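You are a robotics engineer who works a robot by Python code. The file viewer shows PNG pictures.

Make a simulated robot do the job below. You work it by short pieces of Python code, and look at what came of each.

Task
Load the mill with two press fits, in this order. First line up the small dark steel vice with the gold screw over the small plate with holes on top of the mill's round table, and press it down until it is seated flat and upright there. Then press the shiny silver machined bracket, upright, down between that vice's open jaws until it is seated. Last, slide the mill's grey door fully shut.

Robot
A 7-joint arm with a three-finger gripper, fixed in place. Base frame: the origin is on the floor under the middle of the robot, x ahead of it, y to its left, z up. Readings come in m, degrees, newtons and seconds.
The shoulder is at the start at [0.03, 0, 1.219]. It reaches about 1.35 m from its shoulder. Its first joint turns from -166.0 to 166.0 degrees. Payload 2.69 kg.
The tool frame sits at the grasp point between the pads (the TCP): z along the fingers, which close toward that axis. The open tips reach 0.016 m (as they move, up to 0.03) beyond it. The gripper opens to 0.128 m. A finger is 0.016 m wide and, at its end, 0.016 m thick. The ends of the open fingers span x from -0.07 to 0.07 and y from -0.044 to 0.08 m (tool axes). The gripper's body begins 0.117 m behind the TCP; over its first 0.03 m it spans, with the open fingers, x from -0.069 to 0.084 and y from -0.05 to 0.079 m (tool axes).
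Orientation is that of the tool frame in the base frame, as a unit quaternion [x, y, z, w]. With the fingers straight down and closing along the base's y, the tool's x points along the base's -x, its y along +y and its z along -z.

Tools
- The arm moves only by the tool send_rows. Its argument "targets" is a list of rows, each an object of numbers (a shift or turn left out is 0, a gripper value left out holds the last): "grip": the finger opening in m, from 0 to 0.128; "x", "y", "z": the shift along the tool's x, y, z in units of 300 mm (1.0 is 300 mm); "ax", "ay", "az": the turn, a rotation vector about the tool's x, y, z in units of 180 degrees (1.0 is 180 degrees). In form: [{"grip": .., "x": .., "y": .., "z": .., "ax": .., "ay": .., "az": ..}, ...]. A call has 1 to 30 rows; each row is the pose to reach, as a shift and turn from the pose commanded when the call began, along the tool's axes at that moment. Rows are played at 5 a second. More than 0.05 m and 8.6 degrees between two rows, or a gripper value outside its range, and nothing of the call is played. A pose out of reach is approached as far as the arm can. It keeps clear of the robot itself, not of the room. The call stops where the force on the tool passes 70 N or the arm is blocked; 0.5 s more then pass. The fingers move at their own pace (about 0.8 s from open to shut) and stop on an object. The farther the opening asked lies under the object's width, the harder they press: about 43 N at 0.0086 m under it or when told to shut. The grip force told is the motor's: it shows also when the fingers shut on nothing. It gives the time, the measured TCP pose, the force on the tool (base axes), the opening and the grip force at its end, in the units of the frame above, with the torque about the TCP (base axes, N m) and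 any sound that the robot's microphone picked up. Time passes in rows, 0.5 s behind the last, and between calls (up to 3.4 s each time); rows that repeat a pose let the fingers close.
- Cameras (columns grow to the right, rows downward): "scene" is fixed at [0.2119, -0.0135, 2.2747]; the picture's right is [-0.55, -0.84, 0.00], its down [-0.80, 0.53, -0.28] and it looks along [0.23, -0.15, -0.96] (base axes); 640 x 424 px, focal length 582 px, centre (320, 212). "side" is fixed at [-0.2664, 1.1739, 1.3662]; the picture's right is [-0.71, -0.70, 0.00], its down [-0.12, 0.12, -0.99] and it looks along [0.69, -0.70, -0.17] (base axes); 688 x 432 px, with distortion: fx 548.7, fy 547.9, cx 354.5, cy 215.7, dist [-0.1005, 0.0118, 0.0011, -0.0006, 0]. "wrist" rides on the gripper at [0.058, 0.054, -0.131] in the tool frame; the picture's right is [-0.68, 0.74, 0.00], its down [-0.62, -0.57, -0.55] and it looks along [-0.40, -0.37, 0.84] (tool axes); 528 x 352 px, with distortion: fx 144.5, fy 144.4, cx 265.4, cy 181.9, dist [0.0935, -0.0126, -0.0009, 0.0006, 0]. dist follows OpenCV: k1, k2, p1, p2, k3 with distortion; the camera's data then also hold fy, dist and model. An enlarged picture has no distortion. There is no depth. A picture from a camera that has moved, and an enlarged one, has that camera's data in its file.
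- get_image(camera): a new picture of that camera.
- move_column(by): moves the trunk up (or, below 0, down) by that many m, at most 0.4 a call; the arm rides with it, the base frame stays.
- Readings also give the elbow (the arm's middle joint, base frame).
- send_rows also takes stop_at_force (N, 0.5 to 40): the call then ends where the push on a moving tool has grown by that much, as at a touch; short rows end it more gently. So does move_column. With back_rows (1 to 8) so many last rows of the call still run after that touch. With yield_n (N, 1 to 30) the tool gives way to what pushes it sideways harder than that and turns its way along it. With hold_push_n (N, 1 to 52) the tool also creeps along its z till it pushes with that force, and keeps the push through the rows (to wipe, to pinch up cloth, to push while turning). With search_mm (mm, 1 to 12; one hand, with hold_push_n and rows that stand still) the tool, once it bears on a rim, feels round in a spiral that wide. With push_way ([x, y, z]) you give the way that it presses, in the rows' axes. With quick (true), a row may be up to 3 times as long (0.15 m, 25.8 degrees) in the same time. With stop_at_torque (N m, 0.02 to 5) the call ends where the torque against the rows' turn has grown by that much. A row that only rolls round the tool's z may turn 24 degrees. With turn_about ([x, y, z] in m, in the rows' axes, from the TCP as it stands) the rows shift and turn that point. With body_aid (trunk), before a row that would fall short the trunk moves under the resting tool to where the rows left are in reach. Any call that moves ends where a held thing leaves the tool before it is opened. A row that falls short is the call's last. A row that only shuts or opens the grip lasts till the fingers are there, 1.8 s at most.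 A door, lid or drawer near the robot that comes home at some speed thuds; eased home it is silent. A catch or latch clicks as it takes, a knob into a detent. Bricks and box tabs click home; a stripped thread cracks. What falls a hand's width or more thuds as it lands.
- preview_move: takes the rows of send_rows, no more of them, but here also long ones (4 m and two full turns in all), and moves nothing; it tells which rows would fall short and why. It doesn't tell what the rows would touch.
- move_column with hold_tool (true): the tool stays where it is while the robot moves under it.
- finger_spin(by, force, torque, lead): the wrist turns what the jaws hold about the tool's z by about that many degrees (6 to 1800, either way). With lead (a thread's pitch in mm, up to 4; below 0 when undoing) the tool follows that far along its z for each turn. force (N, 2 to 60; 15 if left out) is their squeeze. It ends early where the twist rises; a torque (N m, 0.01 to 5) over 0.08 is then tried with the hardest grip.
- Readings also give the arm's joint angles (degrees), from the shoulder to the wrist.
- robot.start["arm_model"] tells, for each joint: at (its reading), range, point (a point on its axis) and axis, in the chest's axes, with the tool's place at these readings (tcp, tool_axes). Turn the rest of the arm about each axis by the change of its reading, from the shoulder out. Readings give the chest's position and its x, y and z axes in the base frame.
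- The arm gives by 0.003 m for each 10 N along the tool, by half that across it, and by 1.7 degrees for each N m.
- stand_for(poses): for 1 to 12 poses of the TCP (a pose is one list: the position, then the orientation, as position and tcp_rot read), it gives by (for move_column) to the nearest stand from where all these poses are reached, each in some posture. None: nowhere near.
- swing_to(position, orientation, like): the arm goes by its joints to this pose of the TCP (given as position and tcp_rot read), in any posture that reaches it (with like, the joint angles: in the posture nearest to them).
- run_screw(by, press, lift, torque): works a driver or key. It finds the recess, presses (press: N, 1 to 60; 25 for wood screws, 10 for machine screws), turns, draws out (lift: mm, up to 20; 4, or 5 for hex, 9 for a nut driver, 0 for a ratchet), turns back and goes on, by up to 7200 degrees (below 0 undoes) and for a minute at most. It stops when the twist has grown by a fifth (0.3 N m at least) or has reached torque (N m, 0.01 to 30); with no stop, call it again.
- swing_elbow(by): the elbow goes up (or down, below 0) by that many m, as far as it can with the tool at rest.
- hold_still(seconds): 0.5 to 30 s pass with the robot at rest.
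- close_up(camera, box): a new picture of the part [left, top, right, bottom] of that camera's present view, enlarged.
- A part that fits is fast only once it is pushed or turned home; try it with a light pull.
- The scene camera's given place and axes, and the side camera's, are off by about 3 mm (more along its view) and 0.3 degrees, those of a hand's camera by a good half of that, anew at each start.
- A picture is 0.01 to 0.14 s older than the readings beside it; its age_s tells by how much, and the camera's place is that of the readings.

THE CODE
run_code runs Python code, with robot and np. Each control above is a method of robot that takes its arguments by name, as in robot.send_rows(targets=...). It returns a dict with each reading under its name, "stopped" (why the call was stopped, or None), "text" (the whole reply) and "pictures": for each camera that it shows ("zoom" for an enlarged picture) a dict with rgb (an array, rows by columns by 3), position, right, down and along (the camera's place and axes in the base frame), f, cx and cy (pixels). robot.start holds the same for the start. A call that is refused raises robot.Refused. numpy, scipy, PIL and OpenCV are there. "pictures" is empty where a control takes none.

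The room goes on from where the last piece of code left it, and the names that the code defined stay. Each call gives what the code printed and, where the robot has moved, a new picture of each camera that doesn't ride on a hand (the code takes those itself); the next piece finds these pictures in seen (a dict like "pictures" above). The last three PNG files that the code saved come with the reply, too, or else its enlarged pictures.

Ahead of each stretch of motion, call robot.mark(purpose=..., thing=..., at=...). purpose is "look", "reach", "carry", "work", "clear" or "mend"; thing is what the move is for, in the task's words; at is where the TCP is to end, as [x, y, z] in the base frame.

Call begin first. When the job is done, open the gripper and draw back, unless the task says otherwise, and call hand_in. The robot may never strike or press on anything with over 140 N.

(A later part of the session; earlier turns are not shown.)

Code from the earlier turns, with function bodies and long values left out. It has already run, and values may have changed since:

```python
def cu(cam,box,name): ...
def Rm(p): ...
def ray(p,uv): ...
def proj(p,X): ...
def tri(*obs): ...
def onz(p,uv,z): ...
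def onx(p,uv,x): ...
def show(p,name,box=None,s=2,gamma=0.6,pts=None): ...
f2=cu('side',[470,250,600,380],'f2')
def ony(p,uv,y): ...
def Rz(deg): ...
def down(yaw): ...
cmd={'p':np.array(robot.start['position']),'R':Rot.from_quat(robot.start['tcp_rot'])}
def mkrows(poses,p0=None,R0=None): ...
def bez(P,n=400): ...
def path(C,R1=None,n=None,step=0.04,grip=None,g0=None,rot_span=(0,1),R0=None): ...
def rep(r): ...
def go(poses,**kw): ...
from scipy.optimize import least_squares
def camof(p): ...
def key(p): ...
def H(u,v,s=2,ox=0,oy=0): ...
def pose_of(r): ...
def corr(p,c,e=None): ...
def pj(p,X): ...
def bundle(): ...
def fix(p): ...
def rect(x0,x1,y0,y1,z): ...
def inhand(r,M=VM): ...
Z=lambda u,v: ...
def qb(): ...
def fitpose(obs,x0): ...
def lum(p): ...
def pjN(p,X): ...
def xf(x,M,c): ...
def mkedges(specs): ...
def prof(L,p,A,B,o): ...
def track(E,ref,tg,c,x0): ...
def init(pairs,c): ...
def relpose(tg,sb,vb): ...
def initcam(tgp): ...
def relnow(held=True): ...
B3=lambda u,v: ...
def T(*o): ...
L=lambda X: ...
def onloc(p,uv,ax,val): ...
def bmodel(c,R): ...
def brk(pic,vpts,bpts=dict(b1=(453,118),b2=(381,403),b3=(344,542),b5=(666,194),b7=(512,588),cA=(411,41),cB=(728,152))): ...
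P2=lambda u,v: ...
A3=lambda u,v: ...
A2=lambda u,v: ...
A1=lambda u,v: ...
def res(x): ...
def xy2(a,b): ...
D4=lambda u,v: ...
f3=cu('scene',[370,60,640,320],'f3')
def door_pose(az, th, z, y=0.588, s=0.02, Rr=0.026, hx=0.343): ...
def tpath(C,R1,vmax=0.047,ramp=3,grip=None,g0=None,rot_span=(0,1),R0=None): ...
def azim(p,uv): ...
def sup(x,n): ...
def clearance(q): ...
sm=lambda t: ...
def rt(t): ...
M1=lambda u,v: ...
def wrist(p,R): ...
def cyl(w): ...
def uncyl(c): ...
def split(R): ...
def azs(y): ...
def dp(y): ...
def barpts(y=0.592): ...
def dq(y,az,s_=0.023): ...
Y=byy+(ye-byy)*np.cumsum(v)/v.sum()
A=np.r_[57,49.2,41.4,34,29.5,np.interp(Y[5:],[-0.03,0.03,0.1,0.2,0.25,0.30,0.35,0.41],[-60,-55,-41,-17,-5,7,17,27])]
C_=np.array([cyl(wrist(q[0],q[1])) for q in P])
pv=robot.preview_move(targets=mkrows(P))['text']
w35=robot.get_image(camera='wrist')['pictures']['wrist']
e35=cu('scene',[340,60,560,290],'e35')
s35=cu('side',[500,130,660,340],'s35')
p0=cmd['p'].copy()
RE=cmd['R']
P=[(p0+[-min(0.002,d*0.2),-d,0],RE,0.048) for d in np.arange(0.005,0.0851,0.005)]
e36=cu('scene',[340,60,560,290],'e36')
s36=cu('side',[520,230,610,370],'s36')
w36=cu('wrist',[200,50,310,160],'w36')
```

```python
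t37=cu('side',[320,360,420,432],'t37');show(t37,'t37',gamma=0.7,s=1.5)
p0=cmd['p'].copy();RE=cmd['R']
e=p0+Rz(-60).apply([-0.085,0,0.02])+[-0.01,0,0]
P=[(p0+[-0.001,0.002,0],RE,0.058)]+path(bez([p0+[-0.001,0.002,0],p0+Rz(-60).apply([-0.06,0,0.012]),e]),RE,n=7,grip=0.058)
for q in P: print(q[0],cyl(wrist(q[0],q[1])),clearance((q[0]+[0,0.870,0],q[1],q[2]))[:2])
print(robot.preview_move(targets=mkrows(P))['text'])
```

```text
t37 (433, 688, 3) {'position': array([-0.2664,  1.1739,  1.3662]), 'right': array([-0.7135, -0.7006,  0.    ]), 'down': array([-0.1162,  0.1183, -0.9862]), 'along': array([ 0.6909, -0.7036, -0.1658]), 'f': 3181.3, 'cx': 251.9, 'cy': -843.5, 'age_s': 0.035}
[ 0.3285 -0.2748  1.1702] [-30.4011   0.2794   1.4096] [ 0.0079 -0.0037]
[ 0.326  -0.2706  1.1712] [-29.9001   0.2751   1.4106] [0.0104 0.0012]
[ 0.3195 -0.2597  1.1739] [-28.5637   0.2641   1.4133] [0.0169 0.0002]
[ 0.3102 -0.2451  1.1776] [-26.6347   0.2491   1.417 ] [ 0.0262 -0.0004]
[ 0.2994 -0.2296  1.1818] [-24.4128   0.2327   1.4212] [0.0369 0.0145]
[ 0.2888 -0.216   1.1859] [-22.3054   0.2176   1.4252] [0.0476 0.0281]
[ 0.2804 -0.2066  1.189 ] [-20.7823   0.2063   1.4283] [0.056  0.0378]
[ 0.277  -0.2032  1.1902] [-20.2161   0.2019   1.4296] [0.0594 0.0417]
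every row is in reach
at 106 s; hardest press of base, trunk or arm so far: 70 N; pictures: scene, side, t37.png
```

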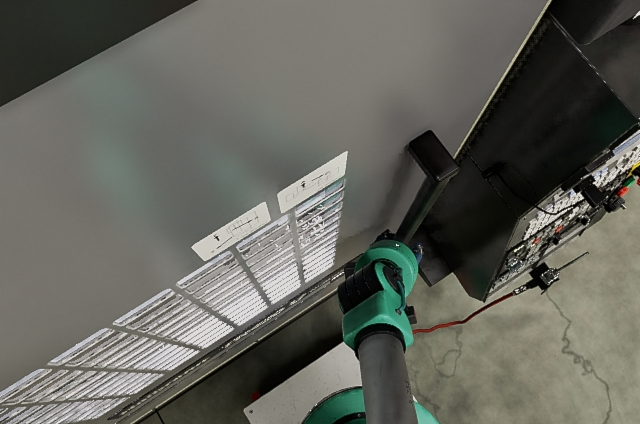

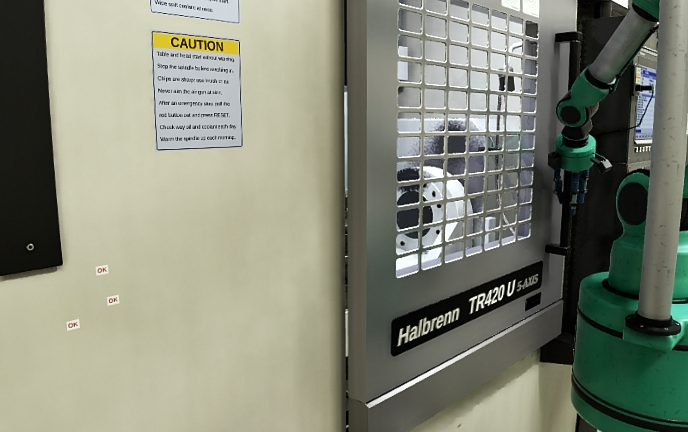

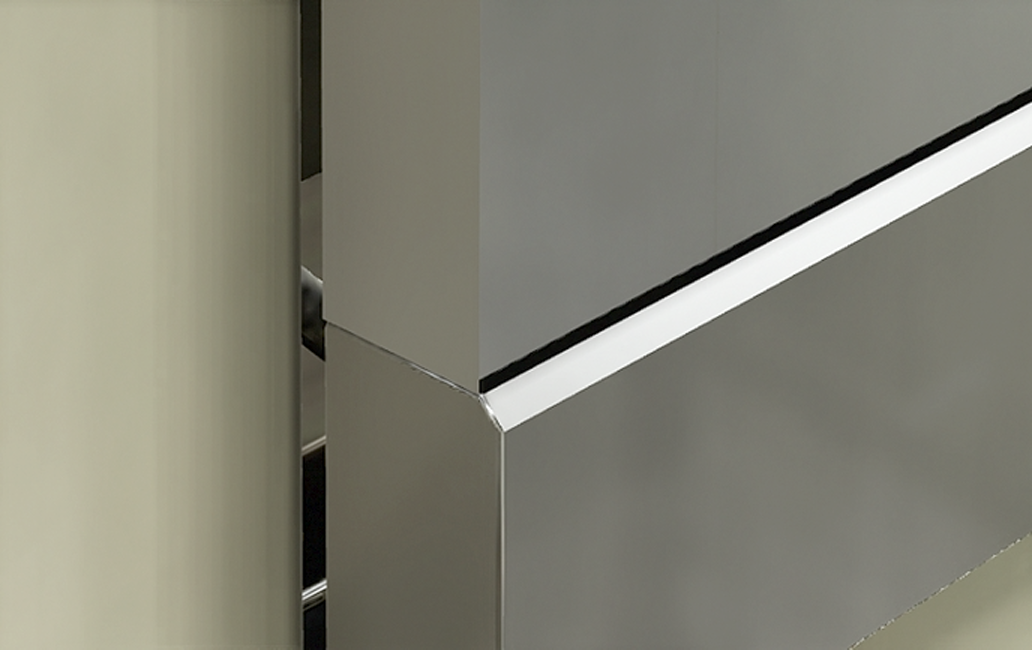

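```python
print('trailing',onx(fix(t37),H(479,200,1.5),0.3898))
Ls=[azim(w36,H(680,595)),azim(w36,H(885,555)),azim(s36,H(349,50,2,150)),azim(s36,H(414,50,2,150))]
s=least_squares(lambda x:[abs(n@x-c)-sup([0,0,0.0107,0.015,0.006],n) for n,c in Ls]+[3*(x[0]-0.339)],[0.339,-0.278],x_scale=1e-3);print(s.x,s.fun)
q0=p0+[0.0015,0.0025,0];e=q0+Rz(-59).apply([-0.095,0,0.025])
B=path(bez([q0,e]),RE,n=7,grip=0.09,g0=0.058,rot_span=(0.55,1))
P=[(q0,RE,0.058)]+B
for q in P: print(q[0],q[2],cyl(wrist(q[0],q[1])),clearance((q[0]+[0,0.592-s.x[1],0],q[1],q[2]))[:2])
pv=robot.preview_move(targets=mkrows(P))['text'];print(pv);assert pv.startswith('every')
robot.mark(purpose='clear',thing="mill's grey door",at=e.tolist())
r=go(P)
e37=cu('scene',[340,60,560,290],'e37');show(e37,'e37',gamma=0.55,s=2,box=[100,0,540,424])
w37=robot.get_image(camera='wrist')['pictures']['wrist'];show(fix(w37),'w37',gamma=0.7)
print(proj(fix(w37),np.array([[0.966,0.034,1.16]])))
t38=cu('side',[320,360,420,432],'t38');show(t38,'t38',gamma=0.7,s=1.5)
```

```text
trailing [0.3898 0.4733 0.884 ]
[ 0.3389 -0.2758] [-0.0003  0.0001 -0.0005  0.0003 -0.0002]
[ 0.331  -0.2743  1.1702] 0.058 [-30.0555   0.2813   1.4096] [ 0.0054 -0.0064]
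[ 0.3283 -0.2698  1.1716] 0.058 [-29.5282   0.2767   1.4109] [ 0.0081 -0.0011]
[ 0.3213 -0.2582  1.1752] 0.058 [-28.0843   0.265    1.4145] [0.0151 0.0014]
[ 0.3117 -0.2422  1.18  ] 0.058 [-25.892    0.2492   1.4194] [0.0247 0.0009]
[ 0.3013 -0.2249  1.1854] 0.05821077637404168 [-23.1702   0.2326   1.4247] [0.035 0.017]
[ 0.2918 -0.209   1.1902] 0.06768099597275712 [-20.3113   0.2178   1.4296] [0.0399 0.0333]
[ 0.2848 -0.1974  1.1938] 0.08237263394481836 [-17.9667   0.2074   1.4332] [0.0397 0.0455]
[ 0.2821 -0.1929  1.1952] 0.09 [-16.9936   0.2034   1.4346] [0.0387 0.0503]
every row is in reach
clock: 108.4
position: [0.2816, -0.1947, 1.1926]
tcp_rot: [-0.259, 0.927, -0.267, 0.05]
wrist_force: [0.3, 0.8, 0.5]
torque: [-0.01, 0.03, -0.02]
finger_gap: 0.0903
gripper_force: 0.1
joint angles: [19.0, -50.0, 30.9, 141.2, -35.0, 39.8, -26.5]
elbow: [-0.2152, 0.0827, 1.6652]
joints allow a turn about the tool's z of: [210.0, -150.0]
trunk travel left (down, up): [-0.16, 0.19]
chest position: [0.0002, 0.0006, 1.2125]
chest axes: [[1.0, -0.0001, -0.0003], [0.0001, 1.0, 0.0001], [0.0003, -0.0001, 1.0]]
hardest press of base, trunk or arm so far: 70 N
stops so far: 2
cmd [ 0.2821 -0.1929  1.1952] tilt/yaw [-31.3608  -5.8728  30.4211]
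e37 (424, 640, 3) {'position': array([ 0.2119, -0.0135,  2.2747]), 'right': array([-0.5486, -0.8361,  0.    ]), 'down': array([-0.8034,  0.5272, -0.2768]), 'along': array([ 0.2314, -0.1519, -0.9609]), 'f': 1073.8, 'cx': 80.3, 'cy': 280.2, 'age_s': 0.022}
[[374.6789 312.0856]]
t38 (433, 688, 3) {'position': array([-0.2664,  1.1739,  1.3662]), 'right': array([-0.7135, -0.7006,  0.    ]), 'down': array([-0.1162,  0.1183, -0.9862]), 'along': array([ 0.6909, -0.7036, -0.1658]), 'f': 3181.3, 'cx': 251.9, 'cy': -843.5, 'age_s': 0.04}
at 108 s; hardest press of base, trunk or arm so far: 70 N; pictures: scene, side, e37.png, w37.png, t38.png
```

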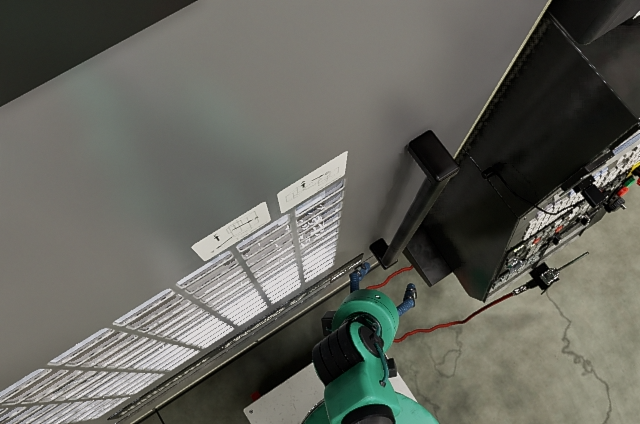

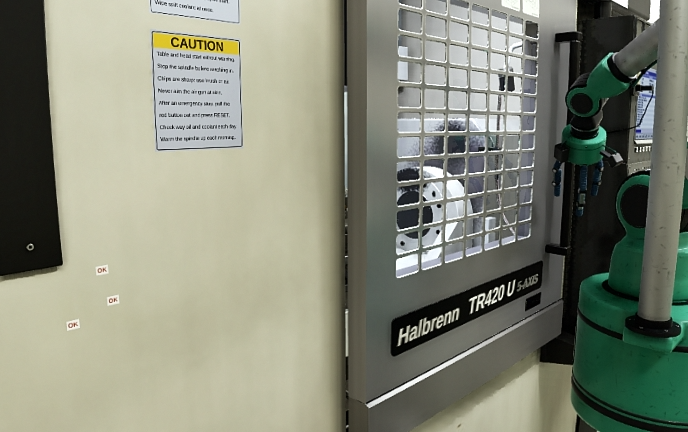

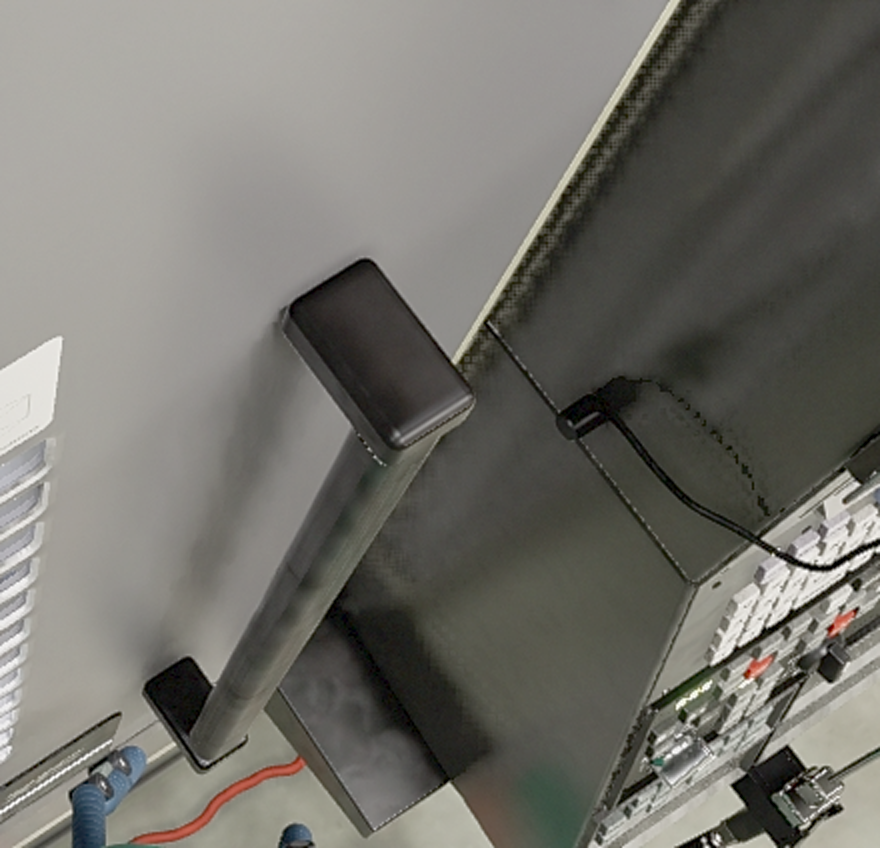

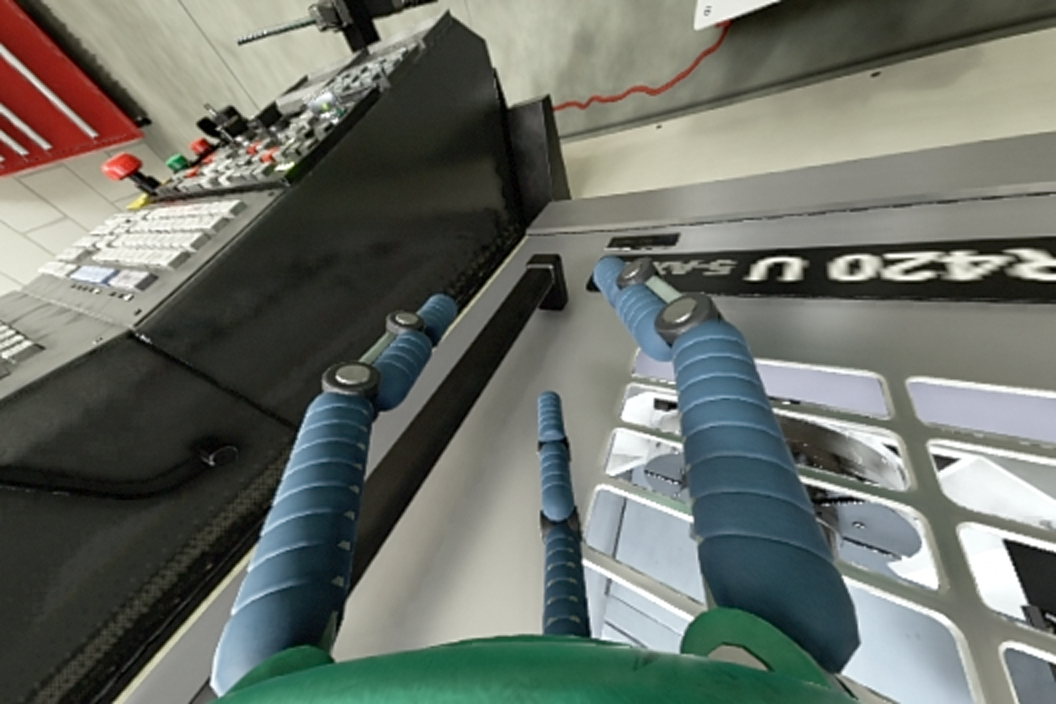

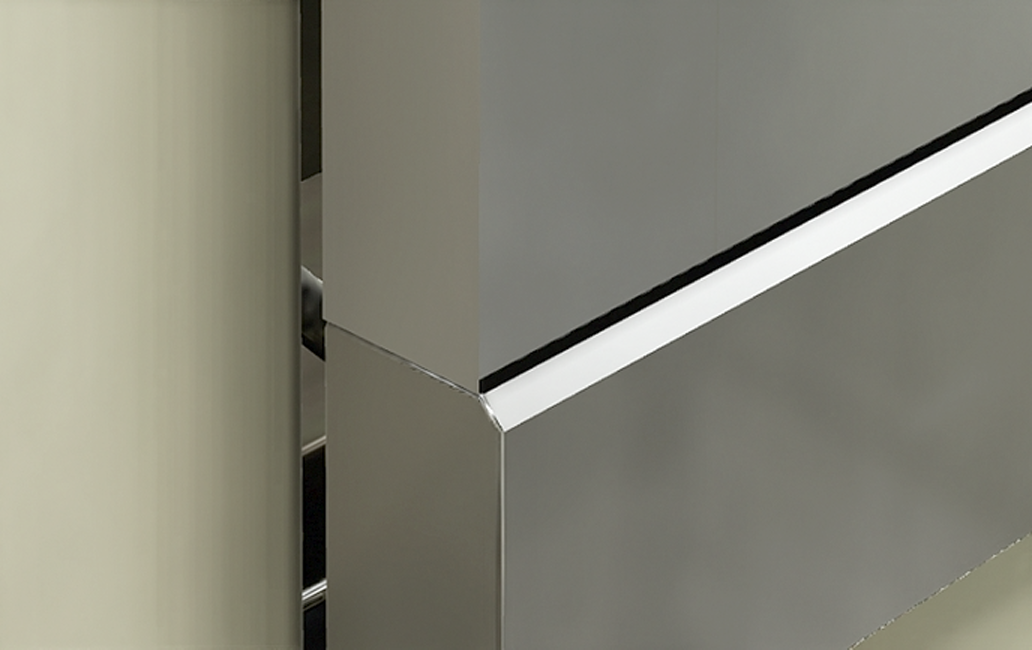

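Request:
hand_in()

```text
Handed in.
```

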